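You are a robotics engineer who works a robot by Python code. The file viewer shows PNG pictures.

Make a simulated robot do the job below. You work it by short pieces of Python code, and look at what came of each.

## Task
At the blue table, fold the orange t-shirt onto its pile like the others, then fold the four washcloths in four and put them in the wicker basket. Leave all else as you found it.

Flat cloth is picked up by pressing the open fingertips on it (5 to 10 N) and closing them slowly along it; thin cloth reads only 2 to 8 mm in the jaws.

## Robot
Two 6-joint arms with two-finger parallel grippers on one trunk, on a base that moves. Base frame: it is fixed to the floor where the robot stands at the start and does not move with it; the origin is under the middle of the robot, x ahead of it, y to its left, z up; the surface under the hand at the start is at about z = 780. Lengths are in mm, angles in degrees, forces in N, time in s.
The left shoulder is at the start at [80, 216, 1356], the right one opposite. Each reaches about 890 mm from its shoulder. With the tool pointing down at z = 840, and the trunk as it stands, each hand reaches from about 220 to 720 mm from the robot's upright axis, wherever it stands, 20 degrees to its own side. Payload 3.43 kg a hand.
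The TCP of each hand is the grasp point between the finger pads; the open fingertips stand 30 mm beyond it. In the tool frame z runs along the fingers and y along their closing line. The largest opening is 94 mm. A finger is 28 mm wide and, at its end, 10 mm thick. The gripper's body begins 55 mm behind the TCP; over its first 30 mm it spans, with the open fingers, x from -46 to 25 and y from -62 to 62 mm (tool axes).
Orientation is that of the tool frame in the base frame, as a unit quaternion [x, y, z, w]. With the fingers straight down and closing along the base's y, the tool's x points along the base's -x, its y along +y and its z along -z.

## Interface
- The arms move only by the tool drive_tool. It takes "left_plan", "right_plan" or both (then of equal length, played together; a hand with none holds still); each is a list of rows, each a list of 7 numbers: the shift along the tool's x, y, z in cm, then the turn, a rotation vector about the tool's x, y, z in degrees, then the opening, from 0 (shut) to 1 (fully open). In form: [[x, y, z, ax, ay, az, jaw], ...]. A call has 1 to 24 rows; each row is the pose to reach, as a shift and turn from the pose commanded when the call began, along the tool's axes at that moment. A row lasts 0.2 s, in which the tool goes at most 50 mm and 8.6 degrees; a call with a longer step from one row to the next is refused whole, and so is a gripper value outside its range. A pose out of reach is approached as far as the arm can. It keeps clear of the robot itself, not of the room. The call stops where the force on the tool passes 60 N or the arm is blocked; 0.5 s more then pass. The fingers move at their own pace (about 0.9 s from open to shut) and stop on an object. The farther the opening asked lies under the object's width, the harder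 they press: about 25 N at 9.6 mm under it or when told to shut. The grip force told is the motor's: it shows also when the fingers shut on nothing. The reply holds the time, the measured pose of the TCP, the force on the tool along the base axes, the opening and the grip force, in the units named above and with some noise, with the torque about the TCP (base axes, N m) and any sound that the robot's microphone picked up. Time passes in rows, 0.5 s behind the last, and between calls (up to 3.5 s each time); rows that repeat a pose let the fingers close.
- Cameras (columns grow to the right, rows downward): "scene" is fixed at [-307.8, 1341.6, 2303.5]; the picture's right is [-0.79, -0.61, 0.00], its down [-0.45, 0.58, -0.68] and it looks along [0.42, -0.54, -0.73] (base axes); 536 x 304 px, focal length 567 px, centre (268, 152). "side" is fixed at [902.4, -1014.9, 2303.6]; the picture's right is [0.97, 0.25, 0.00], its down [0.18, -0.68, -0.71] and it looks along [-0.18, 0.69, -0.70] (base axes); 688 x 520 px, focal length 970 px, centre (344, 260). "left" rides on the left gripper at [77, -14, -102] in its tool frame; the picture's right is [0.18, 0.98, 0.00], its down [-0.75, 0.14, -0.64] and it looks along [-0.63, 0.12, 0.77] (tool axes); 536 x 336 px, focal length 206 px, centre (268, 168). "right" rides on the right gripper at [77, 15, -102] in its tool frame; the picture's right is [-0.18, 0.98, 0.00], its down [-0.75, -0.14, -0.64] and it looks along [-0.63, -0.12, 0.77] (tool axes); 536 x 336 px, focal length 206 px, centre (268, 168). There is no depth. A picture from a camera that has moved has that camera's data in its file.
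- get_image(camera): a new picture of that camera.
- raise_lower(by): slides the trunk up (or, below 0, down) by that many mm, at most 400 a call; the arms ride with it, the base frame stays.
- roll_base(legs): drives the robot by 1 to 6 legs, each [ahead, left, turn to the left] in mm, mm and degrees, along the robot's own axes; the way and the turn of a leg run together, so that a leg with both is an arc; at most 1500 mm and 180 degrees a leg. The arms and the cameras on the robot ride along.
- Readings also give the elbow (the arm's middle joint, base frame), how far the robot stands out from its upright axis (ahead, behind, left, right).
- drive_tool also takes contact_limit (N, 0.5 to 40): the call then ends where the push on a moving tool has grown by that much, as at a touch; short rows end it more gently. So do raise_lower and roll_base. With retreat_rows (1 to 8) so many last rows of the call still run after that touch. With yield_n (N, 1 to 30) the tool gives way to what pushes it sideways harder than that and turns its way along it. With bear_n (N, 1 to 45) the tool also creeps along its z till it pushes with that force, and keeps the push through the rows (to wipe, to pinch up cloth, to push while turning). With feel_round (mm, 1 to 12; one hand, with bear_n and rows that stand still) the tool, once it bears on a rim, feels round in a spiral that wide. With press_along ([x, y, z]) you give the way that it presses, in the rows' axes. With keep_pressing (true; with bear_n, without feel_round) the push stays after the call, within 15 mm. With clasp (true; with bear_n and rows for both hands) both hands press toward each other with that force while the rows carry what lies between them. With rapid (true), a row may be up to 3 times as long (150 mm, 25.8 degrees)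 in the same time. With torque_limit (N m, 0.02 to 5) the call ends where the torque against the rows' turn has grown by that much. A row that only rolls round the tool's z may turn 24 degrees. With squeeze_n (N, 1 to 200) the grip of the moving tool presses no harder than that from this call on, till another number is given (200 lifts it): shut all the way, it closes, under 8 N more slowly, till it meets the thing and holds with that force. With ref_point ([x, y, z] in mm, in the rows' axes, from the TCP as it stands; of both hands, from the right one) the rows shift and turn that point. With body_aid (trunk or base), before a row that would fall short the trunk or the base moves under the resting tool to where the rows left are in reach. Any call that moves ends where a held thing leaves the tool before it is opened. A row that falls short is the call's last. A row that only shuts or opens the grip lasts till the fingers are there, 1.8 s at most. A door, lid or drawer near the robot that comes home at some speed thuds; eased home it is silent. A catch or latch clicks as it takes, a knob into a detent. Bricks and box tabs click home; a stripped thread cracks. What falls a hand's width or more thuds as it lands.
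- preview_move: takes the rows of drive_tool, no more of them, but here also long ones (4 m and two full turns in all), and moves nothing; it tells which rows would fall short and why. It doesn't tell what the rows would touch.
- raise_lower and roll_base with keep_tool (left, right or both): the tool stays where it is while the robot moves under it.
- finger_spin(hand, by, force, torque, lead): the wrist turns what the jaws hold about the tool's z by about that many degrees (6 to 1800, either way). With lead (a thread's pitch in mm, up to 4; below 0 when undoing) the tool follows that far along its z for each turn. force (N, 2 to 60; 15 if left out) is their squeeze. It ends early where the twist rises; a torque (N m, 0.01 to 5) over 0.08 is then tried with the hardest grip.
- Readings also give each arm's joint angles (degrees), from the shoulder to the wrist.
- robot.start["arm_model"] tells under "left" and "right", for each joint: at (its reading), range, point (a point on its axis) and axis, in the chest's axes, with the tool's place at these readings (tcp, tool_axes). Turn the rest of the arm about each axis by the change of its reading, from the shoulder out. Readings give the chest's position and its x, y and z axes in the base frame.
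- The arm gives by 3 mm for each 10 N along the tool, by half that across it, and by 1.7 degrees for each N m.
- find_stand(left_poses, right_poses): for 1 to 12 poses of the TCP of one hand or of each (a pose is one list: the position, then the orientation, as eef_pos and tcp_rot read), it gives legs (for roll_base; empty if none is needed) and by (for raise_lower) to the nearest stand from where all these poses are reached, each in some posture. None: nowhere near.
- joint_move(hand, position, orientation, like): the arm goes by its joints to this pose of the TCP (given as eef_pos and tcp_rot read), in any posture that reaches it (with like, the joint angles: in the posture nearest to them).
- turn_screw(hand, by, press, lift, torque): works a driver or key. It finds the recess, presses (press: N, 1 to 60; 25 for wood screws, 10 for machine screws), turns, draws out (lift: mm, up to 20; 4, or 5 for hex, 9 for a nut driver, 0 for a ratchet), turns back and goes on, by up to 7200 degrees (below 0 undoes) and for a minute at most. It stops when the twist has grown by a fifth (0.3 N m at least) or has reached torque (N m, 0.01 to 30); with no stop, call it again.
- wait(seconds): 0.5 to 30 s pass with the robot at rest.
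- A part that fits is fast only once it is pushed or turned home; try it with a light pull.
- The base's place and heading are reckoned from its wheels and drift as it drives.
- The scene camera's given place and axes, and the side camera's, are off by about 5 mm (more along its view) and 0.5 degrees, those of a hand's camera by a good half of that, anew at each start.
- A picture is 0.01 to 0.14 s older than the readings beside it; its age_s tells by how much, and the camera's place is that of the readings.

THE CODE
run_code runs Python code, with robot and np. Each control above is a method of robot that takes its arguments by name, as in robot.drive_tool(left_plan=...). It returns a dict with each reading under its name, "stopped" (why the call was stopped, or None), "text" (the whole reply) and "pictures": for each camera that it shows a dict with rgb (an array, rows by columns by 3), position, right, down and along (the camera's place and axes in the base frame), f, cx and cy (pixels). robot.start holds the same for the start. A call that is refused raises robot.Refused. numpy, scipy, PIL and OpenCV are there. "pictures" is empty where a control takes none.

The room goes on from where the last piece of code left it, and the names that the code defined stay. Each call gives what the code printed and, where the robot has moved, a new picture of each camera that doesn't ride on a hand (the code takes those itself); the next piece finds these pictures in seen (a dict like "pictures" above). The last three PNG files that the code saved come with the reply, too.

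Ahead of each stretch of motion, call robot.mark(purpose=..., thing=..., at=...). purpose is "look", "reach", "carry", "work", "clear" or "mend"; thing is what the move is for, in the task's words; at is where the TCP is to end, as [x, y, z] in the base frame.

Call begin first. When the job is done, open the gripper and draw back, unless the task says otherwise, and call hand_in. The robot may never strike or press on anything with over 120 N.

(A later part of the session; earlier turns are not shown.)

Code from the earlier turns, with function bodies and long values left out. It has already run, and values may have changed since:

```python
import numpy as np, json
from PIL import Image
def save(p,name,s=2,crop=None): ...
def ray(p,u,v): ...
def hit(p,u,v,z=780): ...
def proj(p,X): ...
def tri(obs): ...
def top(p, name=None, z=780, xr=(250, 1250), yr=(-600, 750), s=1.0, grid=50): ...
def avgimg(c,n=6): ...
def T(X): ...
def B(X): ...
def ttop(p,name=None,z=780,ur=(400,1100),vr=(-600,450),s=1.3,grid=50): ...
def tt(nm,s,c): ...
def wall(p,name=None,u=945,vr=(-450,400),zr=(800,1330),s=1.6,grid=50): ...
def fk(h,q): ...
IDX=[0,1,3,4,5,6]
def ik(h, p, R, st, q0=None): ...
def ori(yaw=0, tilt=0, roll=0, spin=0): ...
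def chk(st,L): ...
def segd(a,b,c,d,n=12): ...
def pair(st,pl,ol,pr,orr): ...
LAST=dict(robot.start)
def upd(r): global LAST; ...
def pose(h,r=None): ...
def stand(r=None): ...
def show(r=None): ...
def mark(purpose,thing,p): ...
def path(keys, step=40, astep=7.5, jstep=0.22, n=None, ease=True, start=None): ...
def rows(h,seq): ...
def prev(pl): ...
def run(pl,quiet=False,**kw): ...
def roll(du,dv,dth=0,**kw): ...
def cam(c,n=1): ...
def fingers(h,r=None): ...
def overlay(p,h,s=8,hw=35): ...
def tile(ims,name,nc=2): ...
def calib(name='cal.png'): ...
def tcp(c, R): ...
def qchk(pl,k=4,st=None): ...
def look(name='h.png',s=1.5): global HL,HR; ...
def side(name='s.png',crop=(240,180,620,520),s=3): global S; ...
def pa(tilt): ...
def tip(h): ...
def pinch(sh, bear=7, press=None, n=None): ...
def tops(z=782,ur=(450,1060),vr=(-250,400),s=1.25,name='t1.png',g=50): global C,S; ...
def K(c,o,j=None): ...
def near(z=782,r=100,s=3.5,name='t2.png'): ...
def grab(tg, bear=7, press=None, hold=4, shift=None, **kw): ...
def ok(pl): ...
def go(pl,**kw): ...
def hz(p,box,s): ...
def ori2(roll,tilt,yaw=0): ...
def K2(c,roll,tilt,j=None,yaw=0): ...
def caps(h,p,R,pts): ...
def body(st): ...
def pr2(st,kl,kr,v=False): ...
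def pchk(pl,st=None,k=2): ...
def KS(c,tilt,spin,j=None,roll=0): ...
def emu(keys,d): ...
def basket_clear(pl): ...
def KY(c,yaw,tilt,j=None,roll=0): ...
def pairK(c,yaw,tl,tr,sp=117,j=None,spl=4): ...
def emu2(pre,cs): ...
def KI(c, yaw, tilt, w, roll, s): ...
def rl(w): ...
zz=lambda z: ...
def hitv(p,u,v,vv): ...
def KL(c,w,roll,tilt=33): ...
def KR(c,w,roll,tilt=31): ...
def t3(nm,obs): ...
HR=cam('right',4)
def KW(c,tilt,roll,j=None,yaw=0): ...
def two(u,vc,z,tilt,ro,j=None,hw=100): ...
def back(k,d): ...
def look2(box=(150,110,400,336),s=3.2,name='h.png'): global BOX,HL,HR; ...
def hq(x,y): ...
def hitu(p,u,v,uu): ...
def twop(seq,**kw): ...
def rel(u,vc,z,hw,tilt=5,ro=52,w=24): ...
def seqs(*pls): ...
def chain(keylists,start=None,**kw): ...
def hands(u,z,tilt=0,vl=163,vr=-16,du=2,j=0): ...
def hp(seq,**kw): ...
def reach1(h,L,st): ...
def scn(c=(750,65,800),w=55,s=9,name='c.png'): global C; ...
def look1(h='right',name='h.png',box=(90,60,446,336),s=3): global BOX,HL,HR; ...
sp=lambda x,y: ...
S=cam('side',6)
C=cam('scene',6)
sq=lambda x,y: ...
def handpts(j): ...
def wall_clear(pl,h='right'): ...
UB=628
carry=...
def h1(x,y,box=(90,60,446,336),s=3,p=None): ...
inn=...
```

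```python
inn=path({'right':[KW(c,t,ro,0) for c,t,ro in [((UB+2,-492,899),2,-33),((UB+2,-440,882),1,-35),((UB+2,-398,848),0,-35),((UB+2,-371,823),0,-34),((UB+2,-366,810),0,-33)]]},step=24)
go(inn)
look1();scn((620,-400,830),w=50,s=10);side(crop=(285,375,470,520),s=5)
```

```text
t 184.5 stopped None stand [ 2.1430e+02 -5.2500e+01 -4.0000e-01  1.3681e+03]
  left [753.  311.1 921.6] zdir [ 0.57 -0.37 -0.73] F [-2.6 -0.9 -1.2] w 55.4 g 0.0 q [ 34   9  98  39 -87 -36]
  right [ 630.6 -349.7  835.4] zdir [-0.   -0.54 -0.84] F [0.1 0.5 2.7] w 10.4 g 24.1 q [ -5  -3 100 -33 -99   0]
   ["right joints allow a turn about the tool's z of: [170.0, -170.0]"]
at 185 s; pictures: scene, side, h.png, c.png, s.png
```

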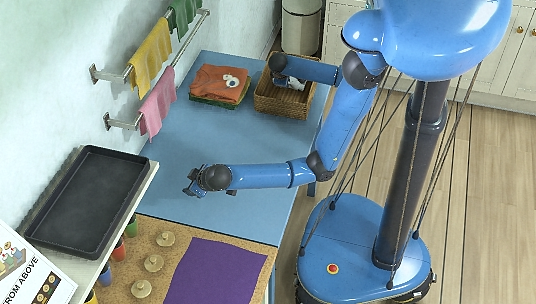

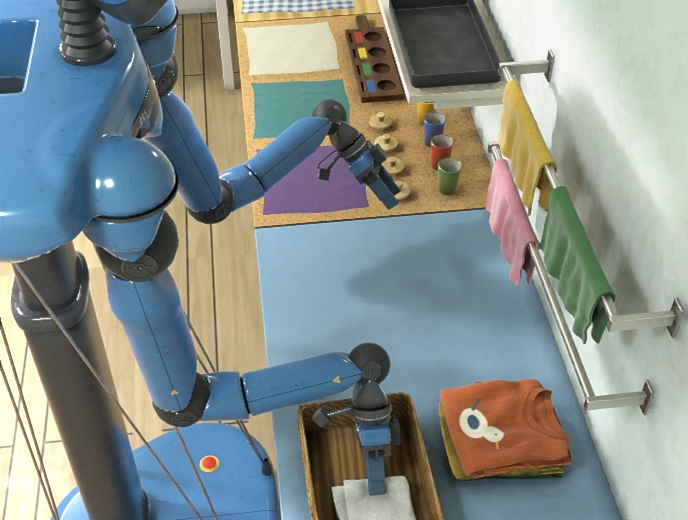

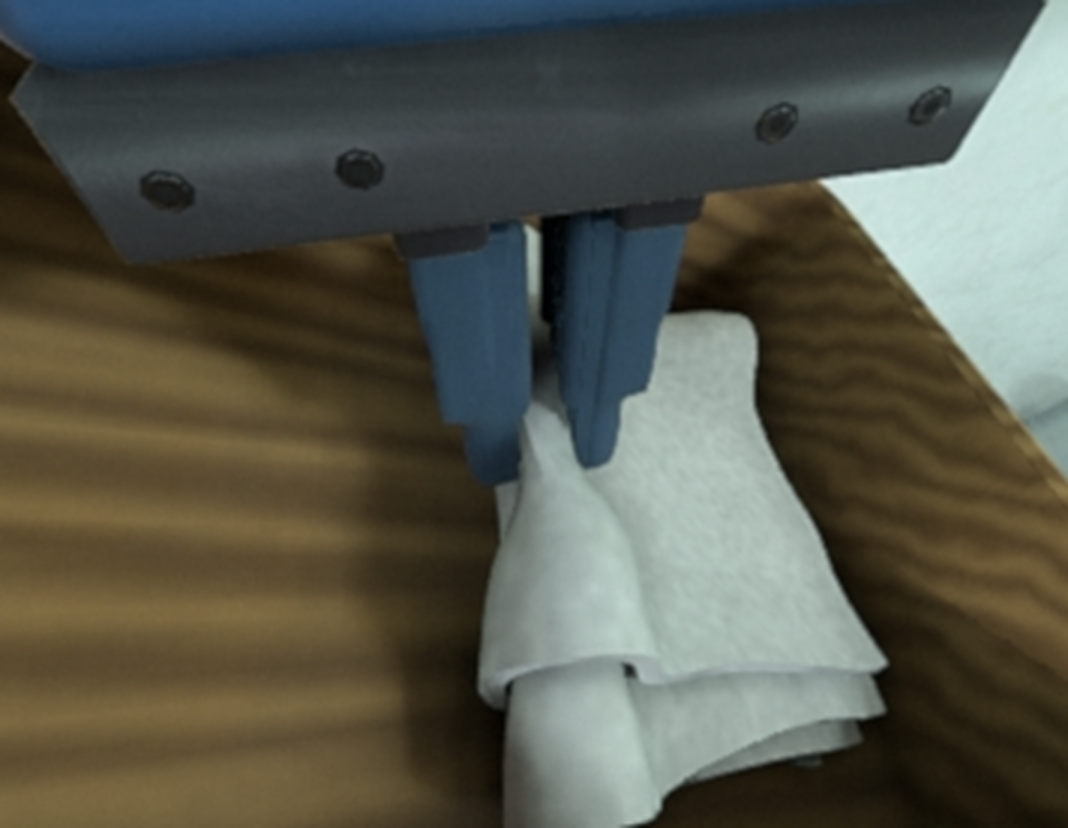

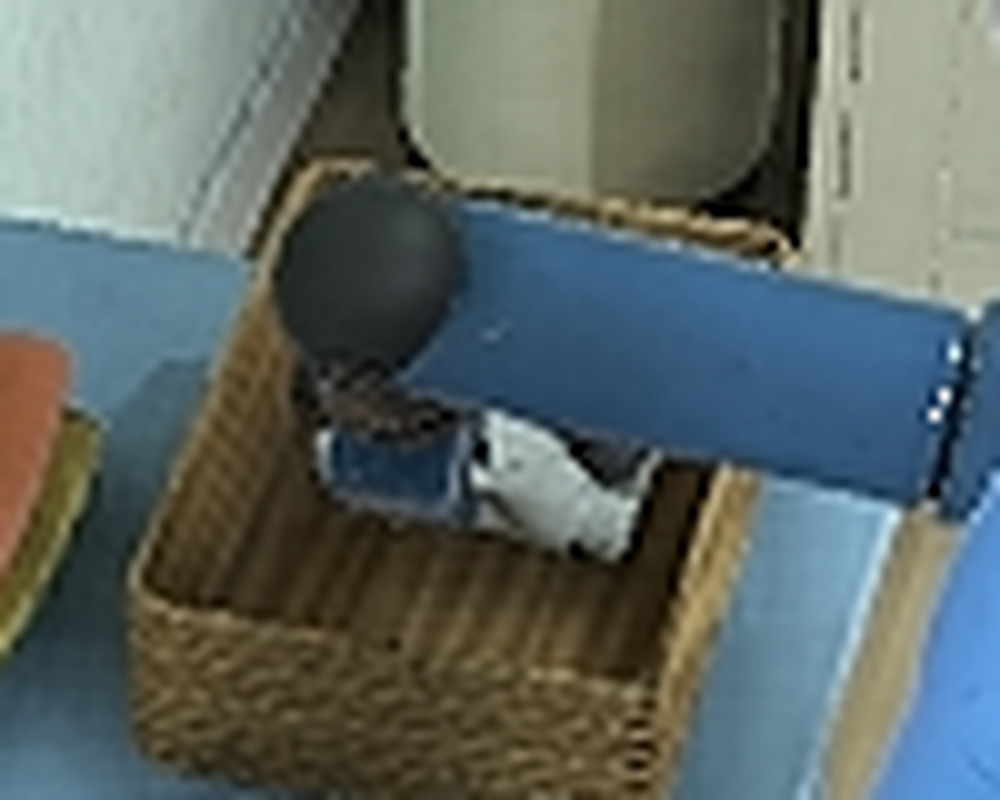

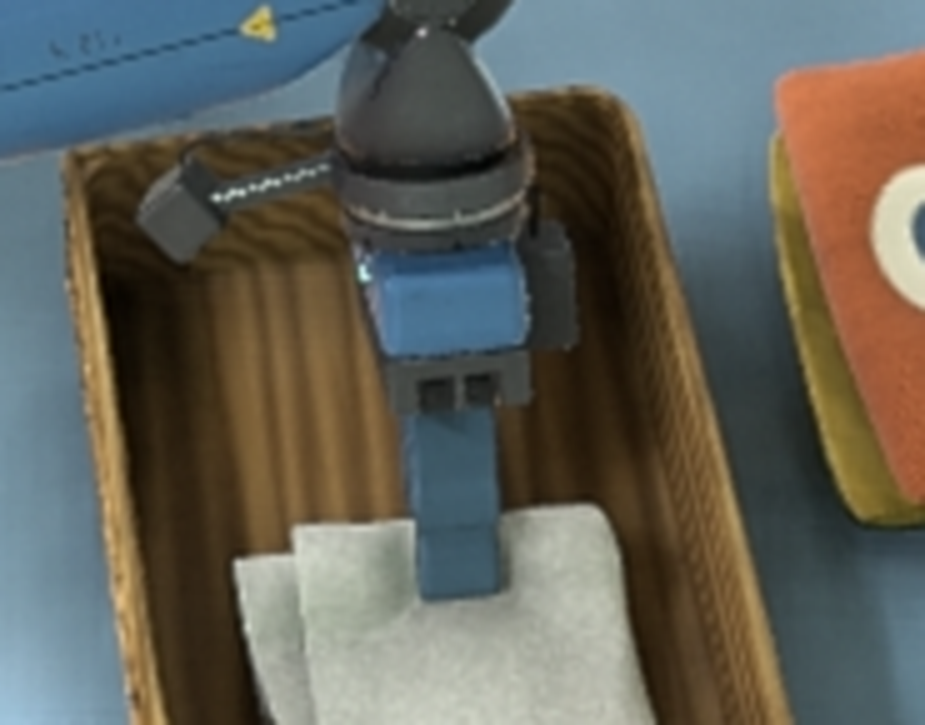

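```python
def letgo(u,v,z,s,ro=33):
    # s=+1: the spine points to +v
    return [KW((u,v+s*11,z+8),0,-s*(ro-3),40),KW((u,v+s*32,z+20),0,-s*(ro-11),44),KW((u+3,v+s*44,z+50),4,-s*(ro-17),48),KW((u+14,v+s*48,z+92),12,-s*(ro-25),52)]
ks=letgo(UB+2,-366,810,1)
pl=chain([{'right':ks[:1],'kw':dict(jstep=0.12,ease=False)},{'right':ks[1:],'kw':dict(step=24)}])
print(wall_clear(pl));qchk(pl,k=3)
mark('clear','white washcloth',ks[-1][0])
go(pl)
look1(box=(90,60,536,336),s=2.6);scn((620,-400,830),w=50,s=10);side(crop=(285,375,470,520),s=5)
```

```text
[30, 31, 31, 32, 32, 39, 59, 55, 56]
right 0 [ 630. -347.  838.] e0 [  -6.   -3.  100.  -32. -100.    0.] elb [ 313. -267. 1005.] wr [ 631. -238. 1011.]
right 3 [ 630. -340.  844.] e0 [  -6.   -3.  102.  -30. -101.   -0.] elb [ 312. -267. 1005.] wr [ 630. -237. 1022.]
right 6 [ 631. -314.  894.] e0 [  -2.   -4.  116.  -16. -107.   -3.] elb [ 307. -268. 1004.] wr [ 614. -261. 1092.]
right 8 [ 638. -314.  931.] e0 [   3.   -4.  124.   -8. -107.   -5.] elb [ 302. -269. 1004.] wr [ 596. -285. 1130.]
t 186.7 stopped None stand [ 2.1440e+02 -5.2400e+01 -4.0000e-01  1.3681e+03]
  left [753.1 311.1 921.5] zdir [ 0.57 -0.37 -0.73] F [-2.5 -0.9 -1.2] w 55.4 g 0.2 q [ 34   9  98  39 -87 -36]
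  right [ 637.8 -313.7  931.5] zdir [ 0.21 -0.14 -0.97] F [-2.6 -0.6  0.4] w 51.5 g 0.1 q [   3   -4  124   -8 -107   -5]
   ["right joints allow a turn about the tool's z of: [170.0, -160.0]"]
at 187 s; pictures: scene, side, h.png, c.png, s.png
```

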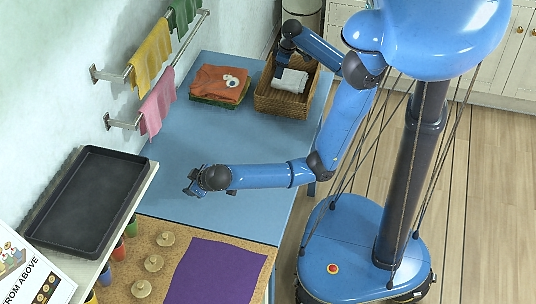

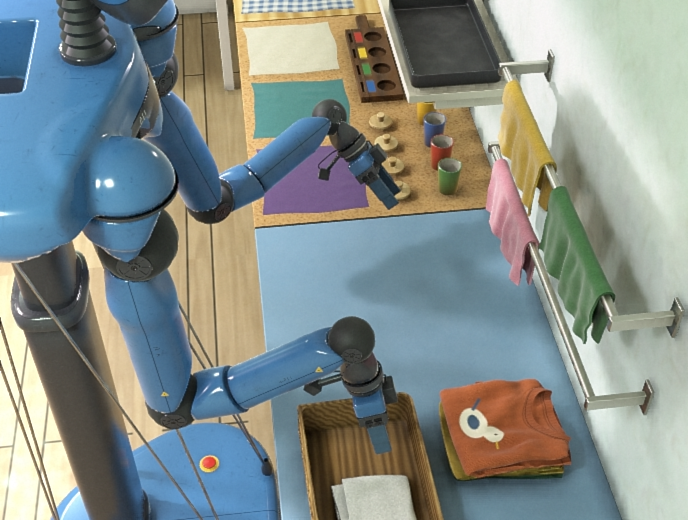

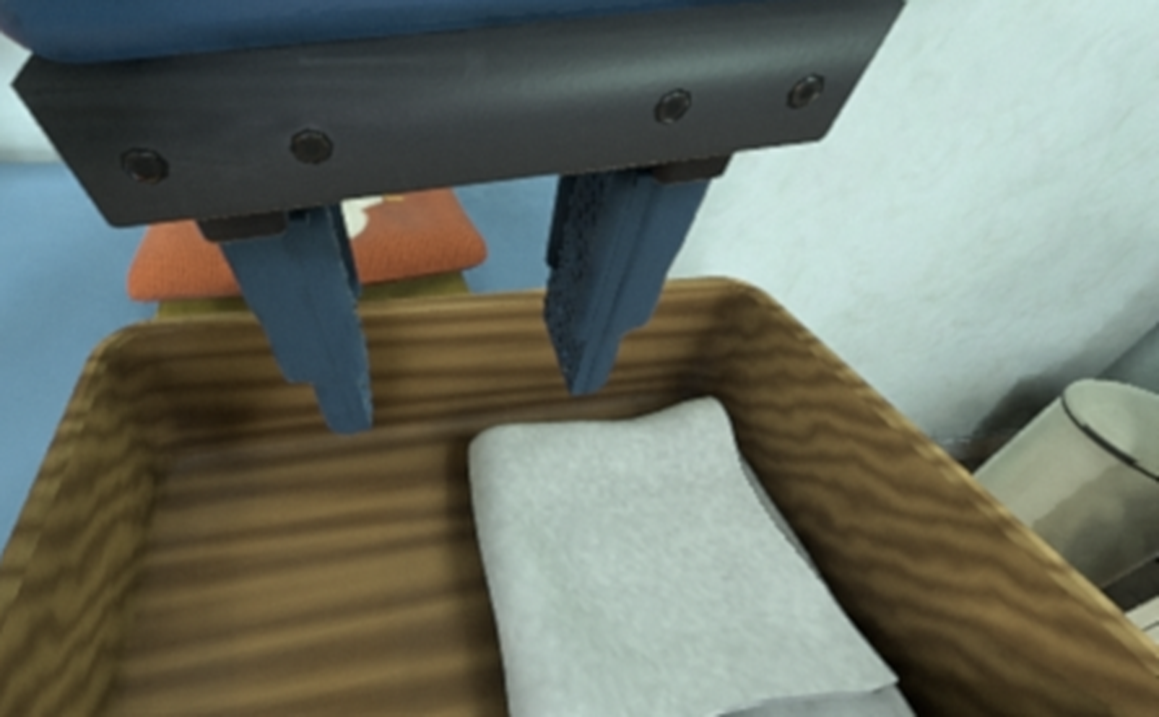

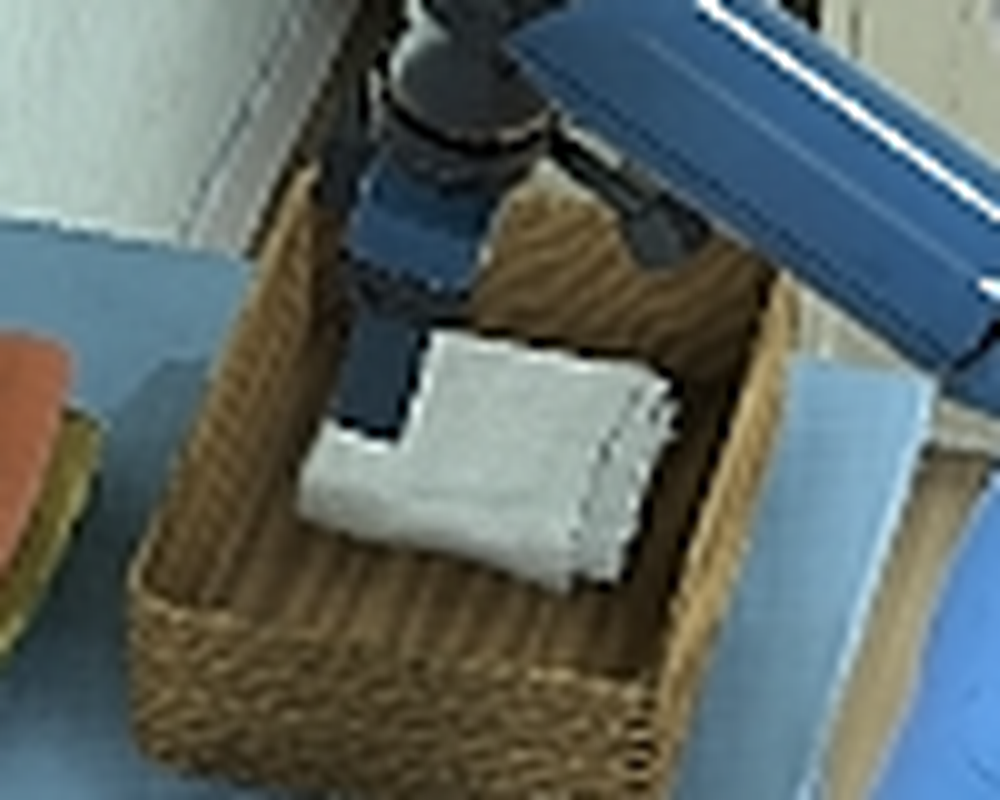

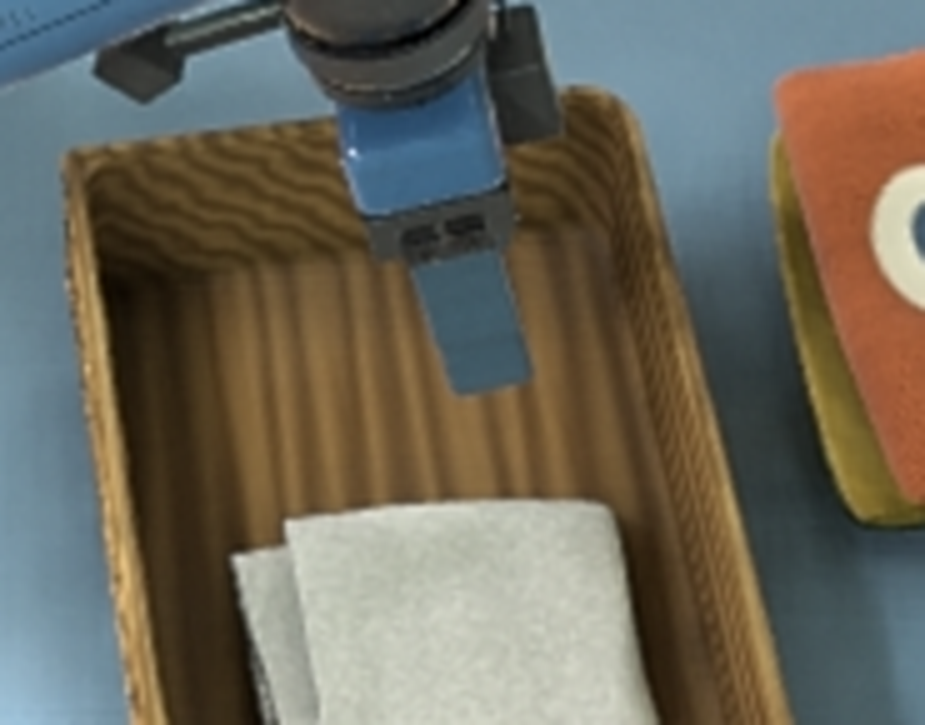

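```python
hh=lambda x,y:h1(x,y,(90,60,536,336),2.6)
cP=proj(C,B(np.array([[620,-400,830.]])))[0];cq=lambda x,y:(C,int(cP[0]-50)+x/10,int(cP[1]-40)+y/10)
t3('spine far',[(S,*sq(603,508)),hh(482,436)])
t3('spine near top',[(S,*sq(290,522)),cq(575,555)])
t3('open near top',[hh(897,682),cq(645,372)])
S=cam('side',4);C=cam('scene',4)
tile([wall(S,None,952,(-100,300),(880,1300),2,20),wall(C,None,952,(-100,300),(880,1300),2,20)],'t1.png')
```

```text
spine far [ 688. -344.  813.] [[-1.0, 1.1], [1.3, 1.9]]
spine near top [ 577. -335.  814.] [[-0.9, 0.3], [-0.4, -0.1]]
open near top [ 573. -461.  810.] [[4.7, 4.2], [0.9, -0.1]]
at 187 s; pictures: t1.png
```

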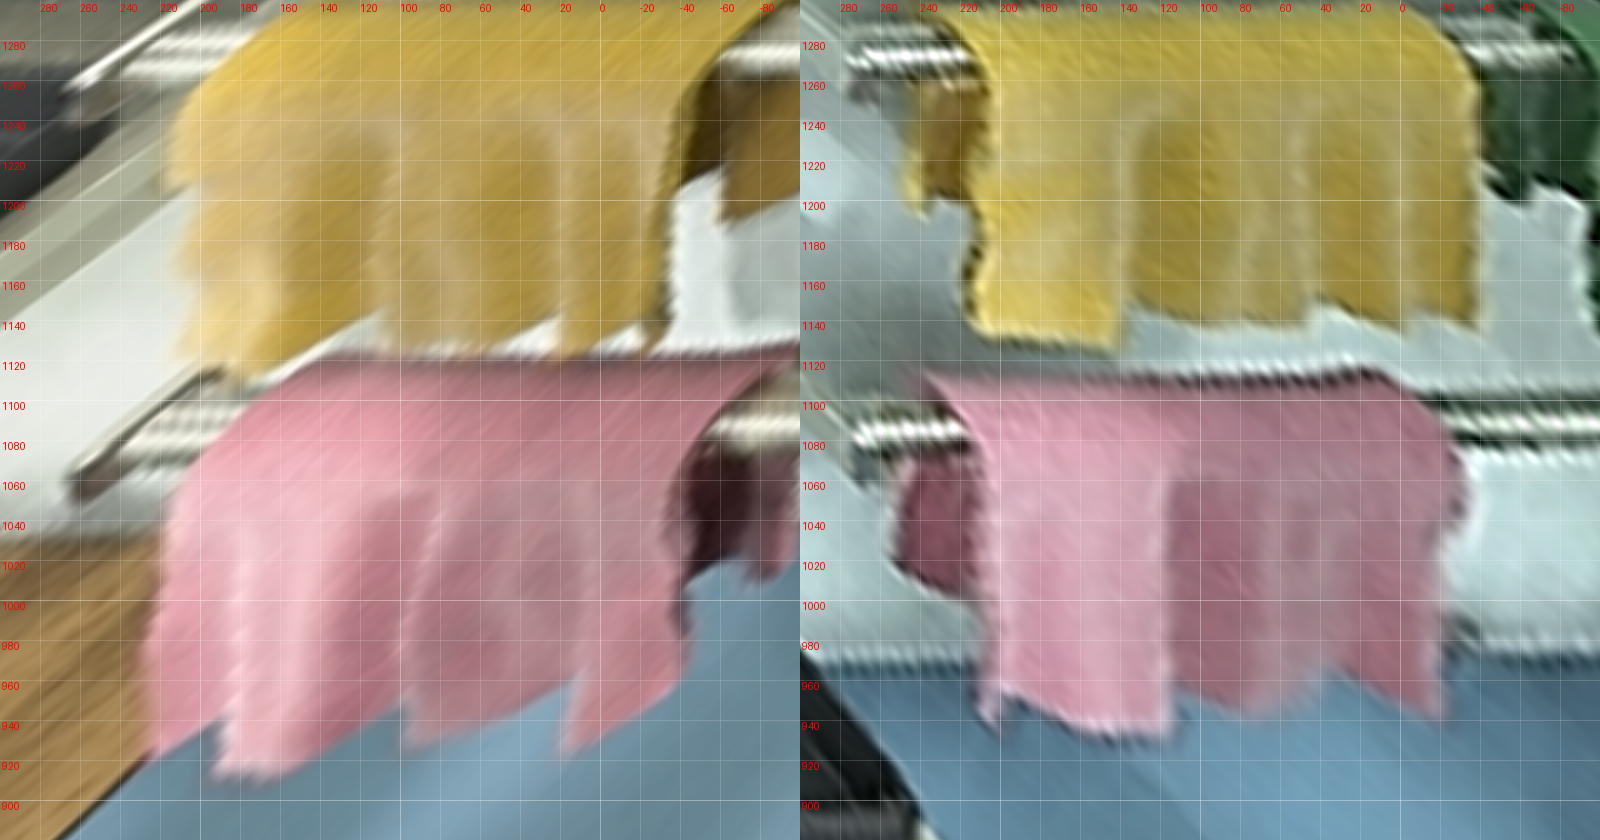

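```python
HL=cam('left',3);Image.fromarray(np.asarray(HL['rgb'])[::-1,::-1].copy().astype(np.uint8)).resize((1340,840),Image.LANCZOS).save('h.png')
save(S,'s.png',5,(370,30,570,210))
OBST={'pile':((770,-368,700),(1000,-165,852)),'basket':((500,-495,700),(727,-198,872)),'shelf':((800,398,1060),(1060,1000,1150)),'table':((460,-520,600),(1060,1500,781)),'cups':((850,392,700),(1000,800,885)),'wall':((1055,-2000,0),(1100,2000,2500)),'rail1':((950,-430,1055),(1055,290,1077)),'rail2':((950,-430,1245),(1055,290,1267))}
def clr(pl,st=None,skip=(),k=1):
    st=st or stand();res={}
    for h,s in pl.items():
        q=LAST[h+'_joint angles'];qm=[]
        for i in sorted(set(list(range(0,len(s),k))+[len(s)-1])):
            p,R,j=s[i];q,e,pts=ik(h,p,R,st,q);qm.append(np.r_[q[IDX],e])
            W=p+handpts(max(j,.05))@R.T
            A=np.vstack([pts[3]+(pts[5]-pts[3])*t for t in np.linspace(0,1,9)])
            for n,(a,b) in OBST.items():
                if n in skip: continue
                f=lambda X:np.linalg.norm(np.maximum(0,np.maximum(np.array(a)-X,X-np.array(b))),axis=1).min()
                d=min(f(W),f(A)-48)
                if d<res.get((h,n),(1e9,))[0]: res[(h,n)]=(int(d),i)
        qm=np.array(qm);print(h,'qmin',qm.min(0).round(),'qmax',qm.max(0).round())
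    print({k_:v for k_,v in res.items() if v[0]<70})
    if len(pl)==2:
        n=len(pl['left']);D=[pr2(st,pl['left'][i],pl['right'][i]) for i in sorted(set(list(range(0,n,3))+[n-1]))];print('arms',min(d['d'][0] for d in D),'body',min(d['body'] for d in D))
gLp=KW((951,185,952),82,-48,56);gRp=KW((956,2,952),82,50,56)
pl=path({'left':[KW((790,292,912),45,-26,56),KW((840,268,935),62,-37,56),KW((888,242,952),77,-46,56),back(gLp,55)],
         'right':[KW((700,-235,945),30,6,56),KW((790,-140,975),55,27,56),KW((878,-72,972),75,45,56),back(gRp,55)]},step=42)
clr(pl);prev(pl)
```

```text
left qmin [ 28.   9.  49.  40. -86. -94.   0.] qmax [ 34.  30.  97.  87. -75. -37.   0.]
right qmin [  -6.   -5.   63.   -5. -105.  -87.    0.] qmax [  1.  22. 128.  88. -44.   2.   0.]
{('left', 'shelf'): (30, 10), ('left', 'cups'): (41, 13), ('right', 'pile'): (16, 13), ('right', 'basket'): (35, 0), ('right', 'rail1'): (59, 13)}
arms 249 body 100
N 14 every row is in reach
at 187 s; pictures: scene, side, h.png, s.png
```

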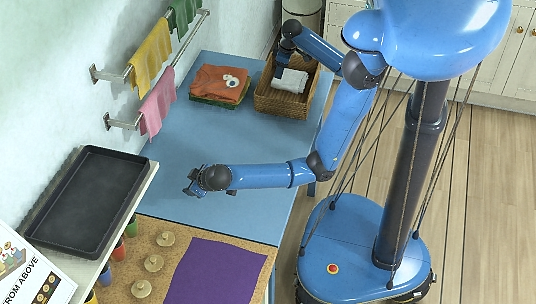

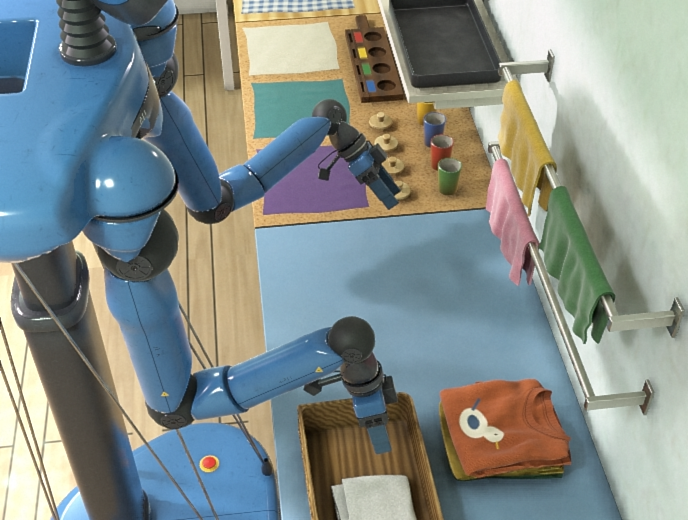

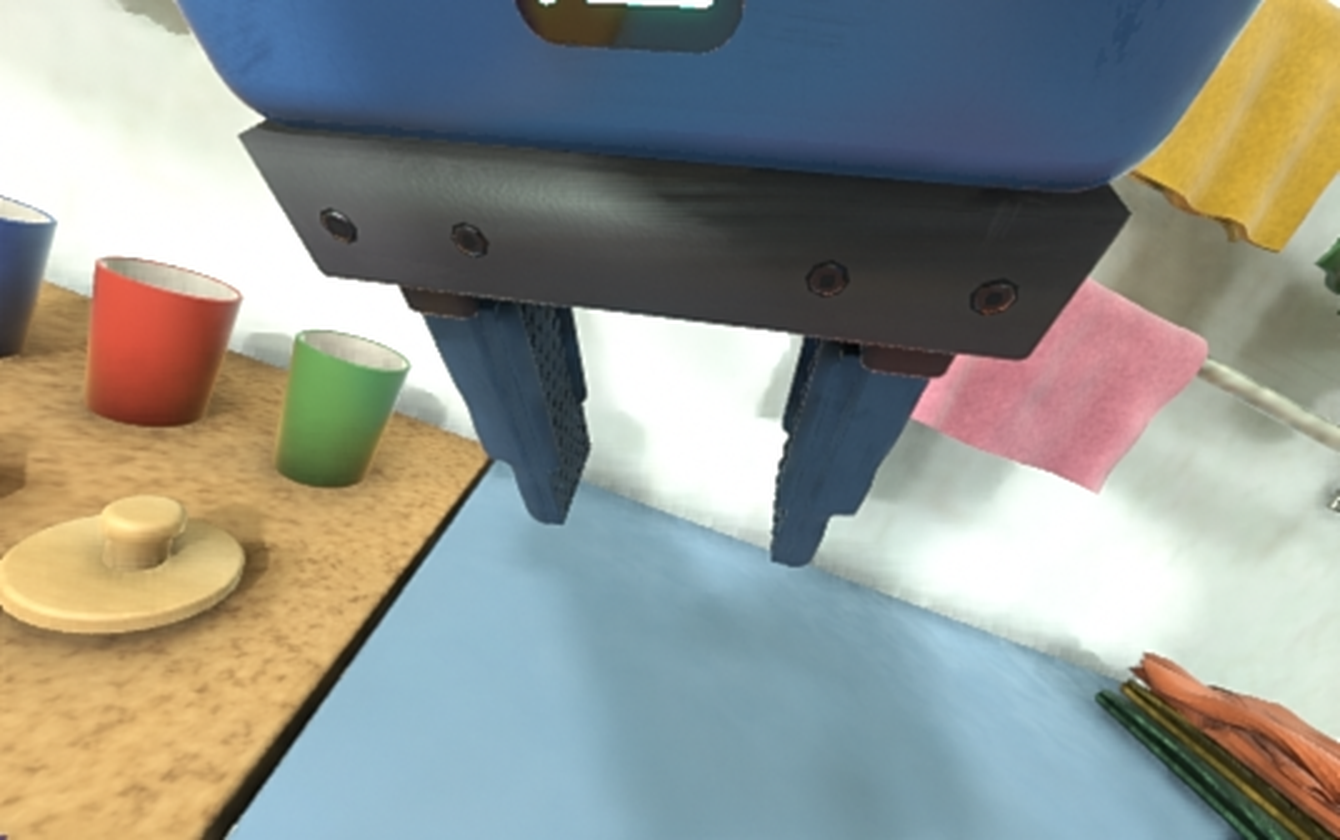

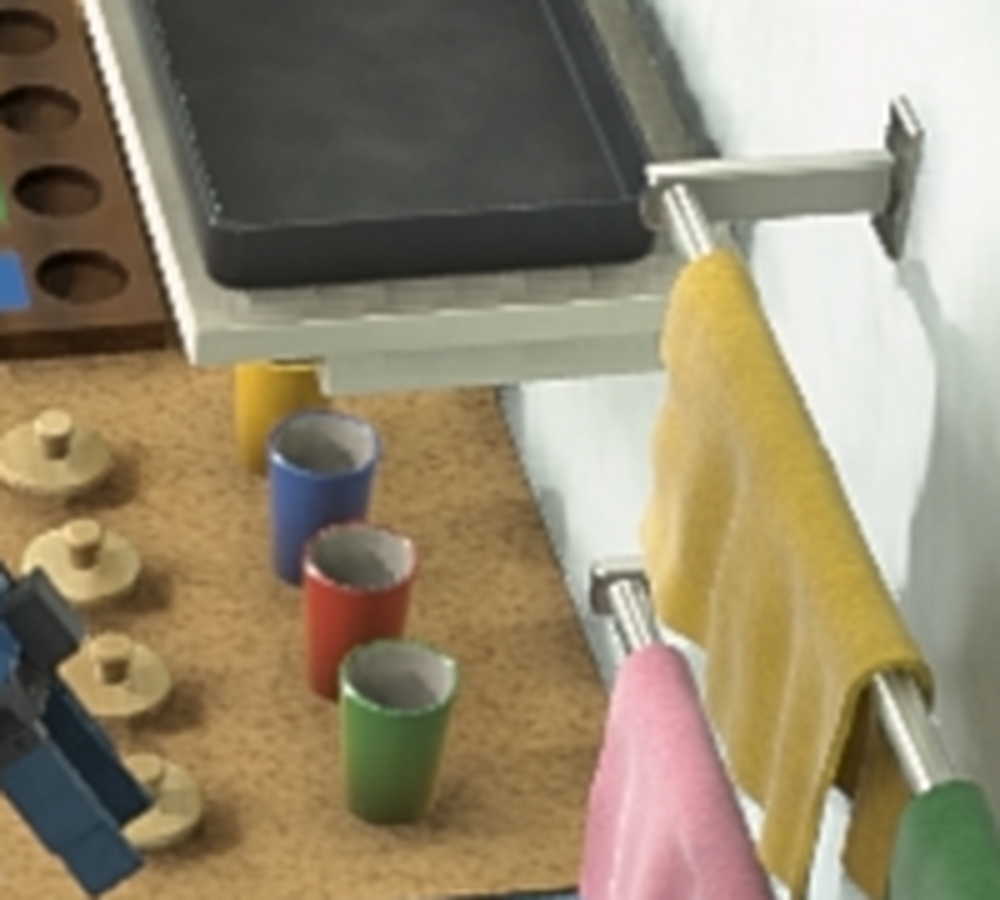

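```python
show()
pl=path({'left':[KW((790,290,910),45,-26,56),KW((840,264,930),62,-36,56),KW((888,240,949),77,-45,56),back(gLp,55)],
         'right':[KW((700,-235,945),30,6,56),KW((790,-140,977),55,27,56),KW((878,-72,975),75,45,56),back(gRp,55)]},step=42)
mark('reach','pink washcloth: lower corners',gRp[0])
go(pl)
look2(box=(120,60,430,336),s=2.6);side(crop=(400,130,600,330),s=5);scn((950,90,990),w=55,s=9)
```

```text
t 186.7 stopped None stand [ 2.1440e+02 -5.2400e+01 -4.0000e-01  1.3681e+03]
  left [753.1 311.1 921.5] zdir [ 0.57 -0.37 -0.73] F [-2.5 -0.9 -1.2] w 55.4 g 0.2 q [ 34   9  98  39 -87 -36]
  right [ 637.8 -313.7  931.5] zdir [ 0.21 -0.14 -0.97] F [-2.6 -0.6  0.4] w 51.5 g 0.1 q [   3   -4  124   -8 -107   -5]
   ["right joints allow a turn about the tool's z of: [170.0, -160.0]"]
t 190.7 stopped None stand [ 2.1430e+02 -5.2300e+01 -4.0000e-01  1.3681e+03]
  left [894.8 248.3 960.1] zdir [ 0.66 -0.74 -0.09] F [-2.8  0.2 -0.5] w 55.4 g 0.1 q [ 28  30  49  87 -75 -94]
  right [903.6 -64.1 959.7] zdir [ 0.64  0.76 -0.09] F [-3.3 -3.4 -1.1] w 55.7 g 0.0 q [ -6  22  62  89 -44 -86]
   ["left joints allow a turn about the tool's z of: [70.0, -260.0]", "right joints allow a turn about the tool's z of: [260.0, -80.0]"]
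at 191 s; pictures: scene, side, h.png, s.png, c.png
```

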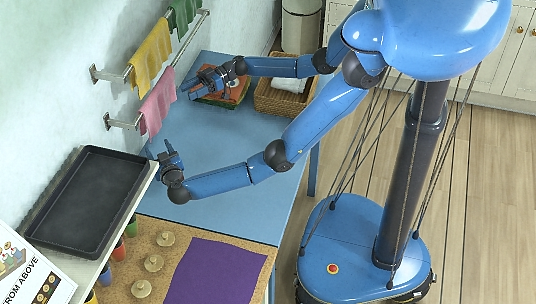

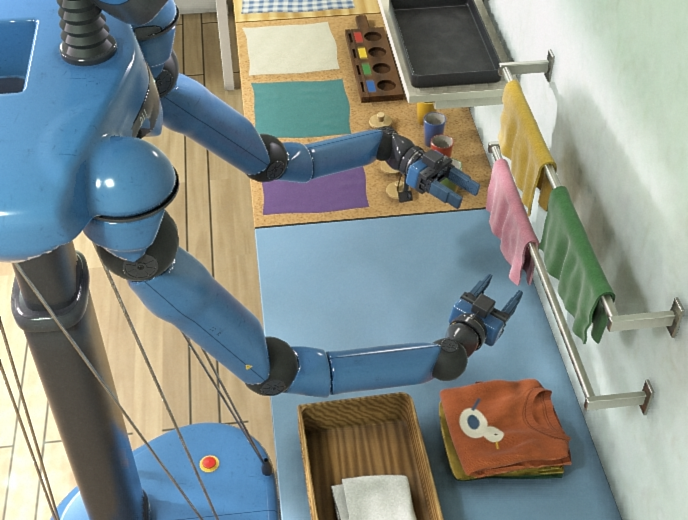

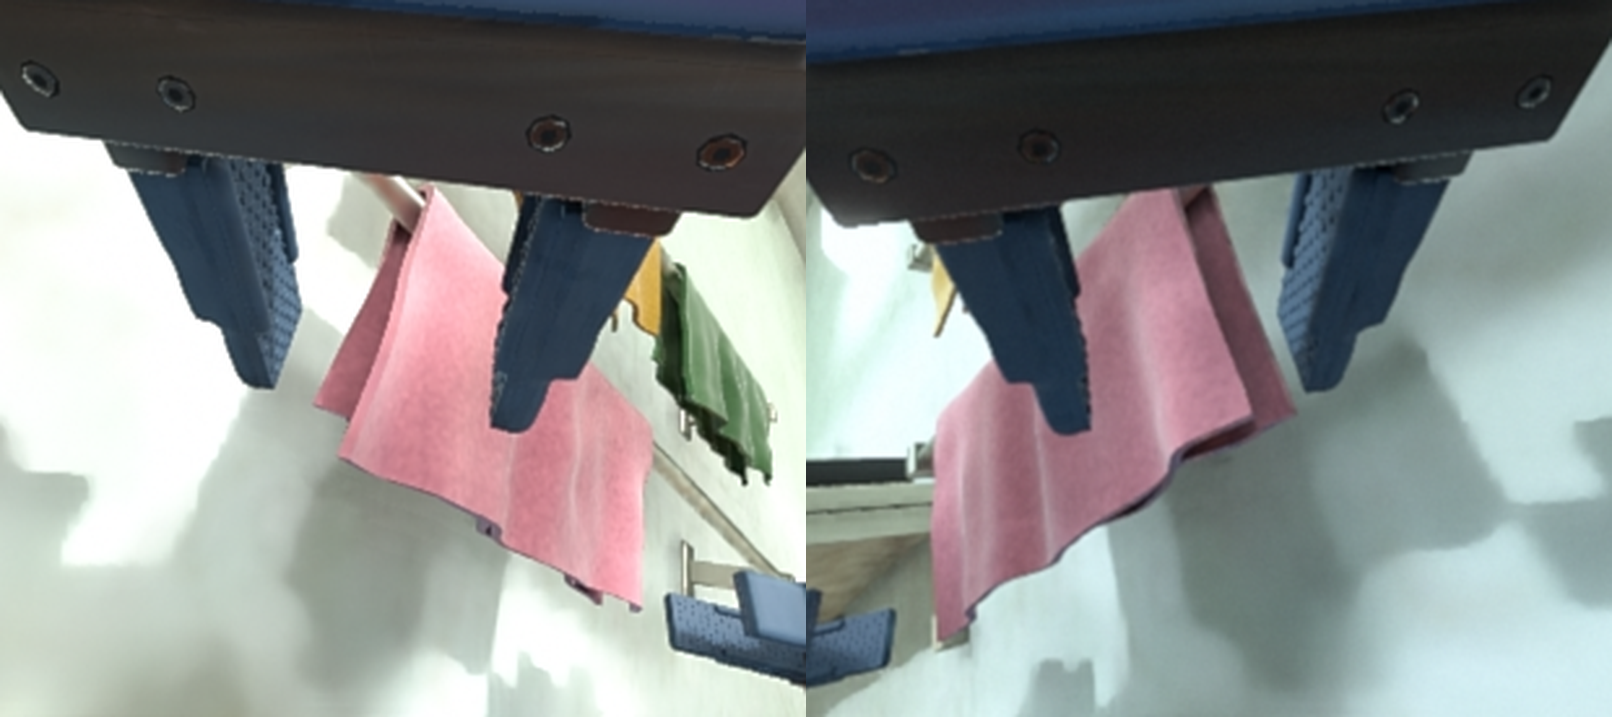

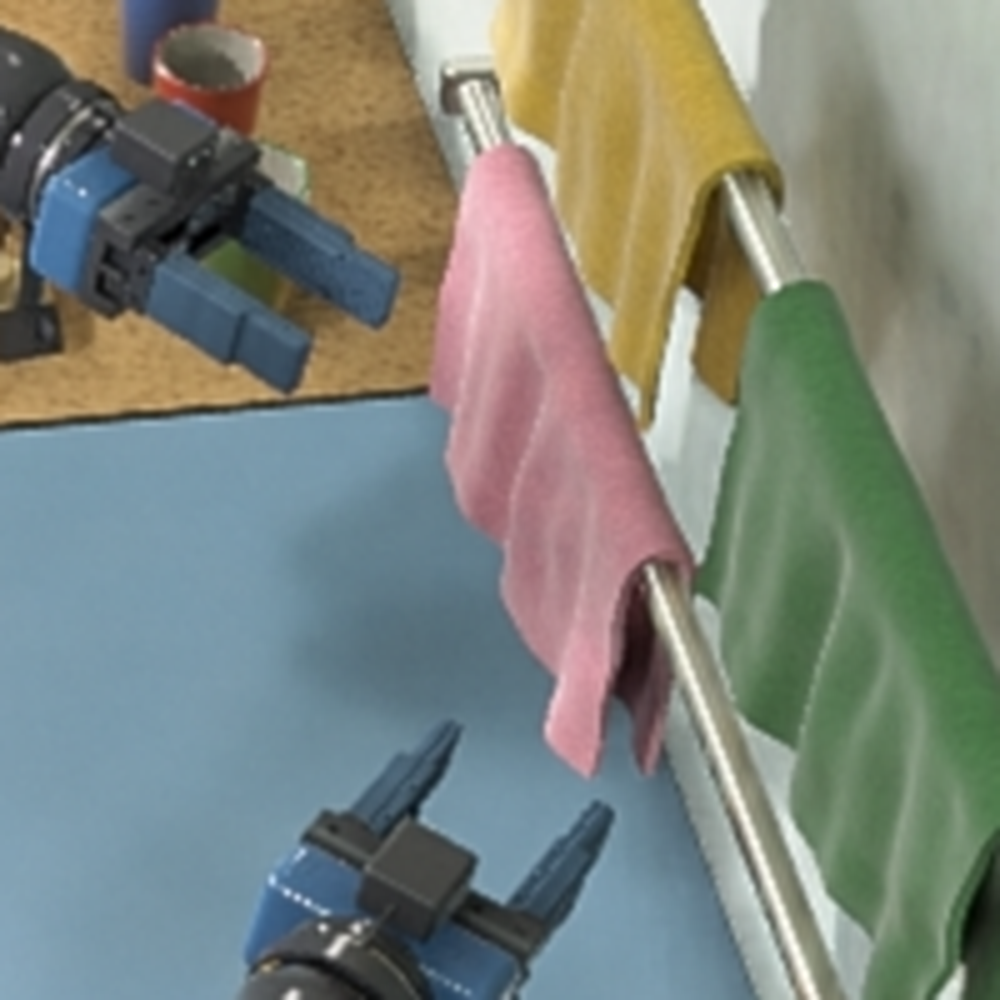

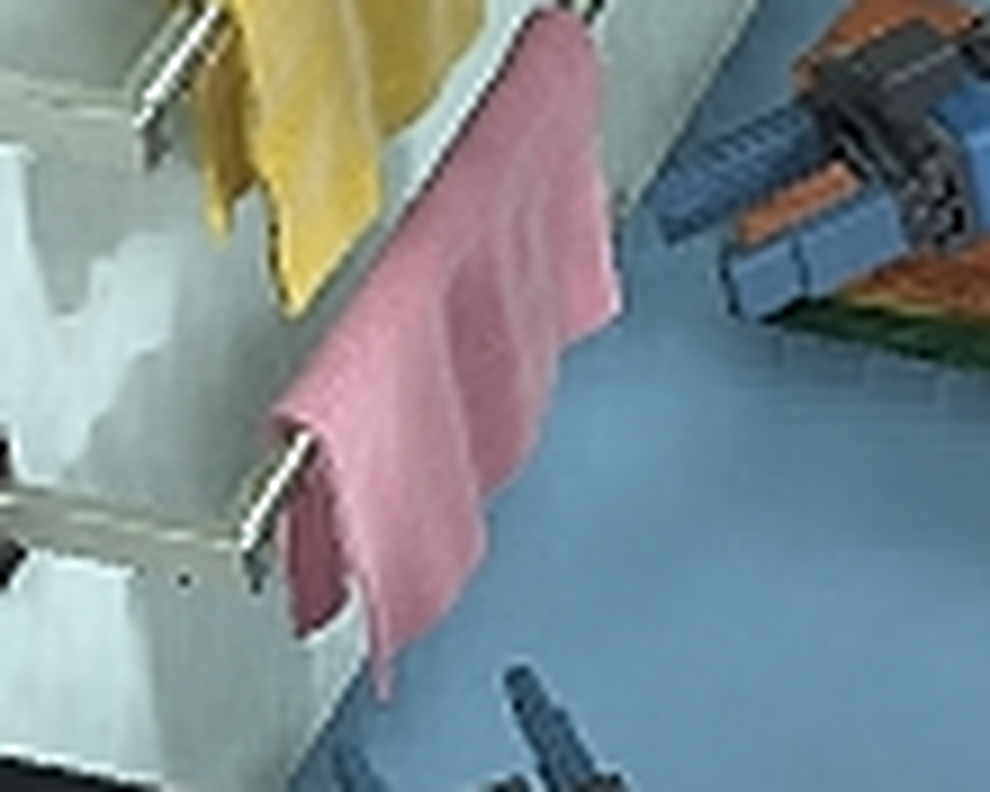

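```python
cP=proj(C,B(np.array([[950,90,990.]])))[0];cq=lambda x,y:(C,int(cP[0]-55)+x/9,int(cP[1]-44)+y/9)
sp=lambda x,y:(S,400+x/5,130+y/5)
t3('front BL',[hq(341,457),hq(938,640),cq(385,700)])
t3('front BR',[hq(1252,418),hq(640,610),sp(592,775)])
t3('back BL',[hq(315,405),cq(300,635)])
t3('back BR',[hq(1297,411),sp(650,775),hq(600,603)])
t3('front bulge R',[hq(1178,452),sp(546,735)])
print([T(hit(*hq(*q),z=940)).round() for q in [(341,457),(380,473),(420,487),(470,510),(1252,418),(1215,434),(1178,452),(1165,478),(1130,507)]])
```

```text
front BL [949. 206. 939.] [[2.1, 0.3], [-1.4, 1.6], [0.9, 0.3]]
front BR [953. -32. 950.] [[1.5, 3.3], [2.1, -0.8], [-0.9, 0.6]]
back BL [983. 201. 962.] [[2.1, 0.1], [0.6, -0.4]]
back BR [976. -34. 951.] [[0.8, 1.7], [-0.5, 0.3], [1.0, -0.4]]
front bulge R [944.  -5. 948.] [[0.3, -0.0], [0.1, 0.1]]
[array([950., 203., 940.]), array([944., 190., 940.]), array([935., 179., 940.]), array([929., 159., 940.]), array([936., -45., 940.]), array([930., -35., 940.]), array([926., -23., 940.]), array([938.,  -3., 940.]), array([942.,  23., 940.])]
at 191 s; pictures: none, as the robot has not moved
```

```python
def rail_key(h,F,roll,dd,dn,w,dz=11,tilt=82):
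    # F front corner; rear pad's tip lies dd beyond F along the fingers and dn behind it
    s=1 if h=='left' else -1
    R=ori(0,tilt,-s*roll);d=R[:,2].copy();n=s*R[:,1]
    c=np.array(F,float)+[0,0,dz]+d*dd+n*(dn-w/2)
    return (c-d*30,R,w)
FL=(949,206,939);FR=(953,-32,950)
kL=[rail_key('left',FL,52,-16,10,48),rail_key('left',FL,54,2,9,44),rail_key('left',FL,54,19,1,42)]
kR=[rail_key('right',FR,52,-16,5,48,10),rail_key('right',FR,53,1,5,44,10),rail_key('right',FR,53,17,0,42,10)]
pl=path({'left':kL,'right':kR},step=14)
clr(pl);prev(pl)
```

```text
left qmin [  22.   33.   21.   88.  -77. -108.    0.] qmax [ 27.  45.  43.  91. -76. -96.   0.]
right qmin [ -9.  23.  50.  88. -46. -93.   0.] qmax [ -6.  30.  62.  93. -45. -86.   0.]
{('left', 'shelf'): (30, 2), ('left', 'cups'): (38, 0), ('left', 'rail1'): (58, 3), ('right', 'pile'): (19, 0), ('right', 'rail1'): (47, 2)}
arms 169 body 118
N 5 every row is in reach
at 191 s; pictures: scene, side
```

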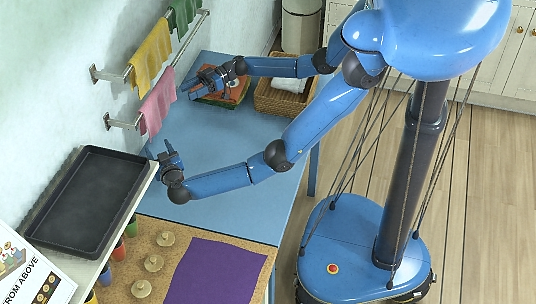

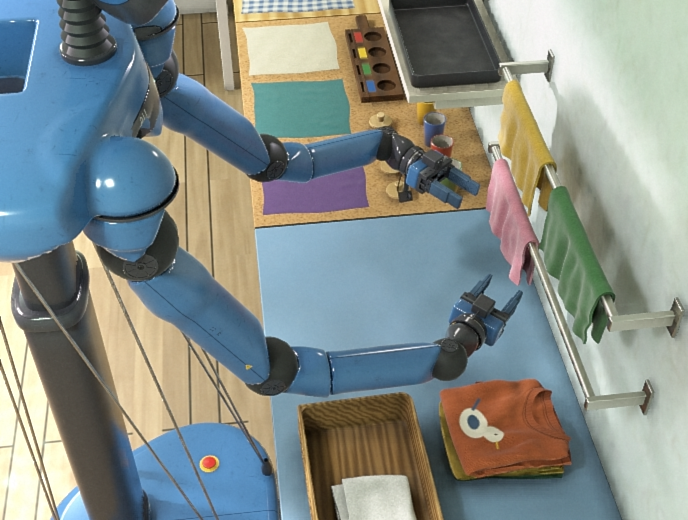

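```python
go(pl)
look2(box=(150,110,400,336),s=3.2);side(crop=(440,150,580,330),s=5)
```

```text
t 192.2 stopped None stand [ 2.1410e+02 -5.2300e+01 -4.0000e-01  1.3681e+03]
  left [926.8 203.3 952.9] zdir [ 0.58 -0.81 -0.08] F [-4.  -0.6 -1.2] w 42.6 g 0.0 q [  22   43   23   91  -76 -107]
  right [928.2 -30.2 963. ] zdir [ 0.59  0.8  -0.08] F [-2.9 -3.3  0.5] w 42.6 g 0.0 q [ -8  30  50  93 -45 -93]
   ["left joints allow a turn about the tool's z of: [60.0, -290.0]", "right joints allow a turn about the tool's z of: [260.0, -80.0]"]
at 192 s; pictures: scene, side, h.png, s.png
```

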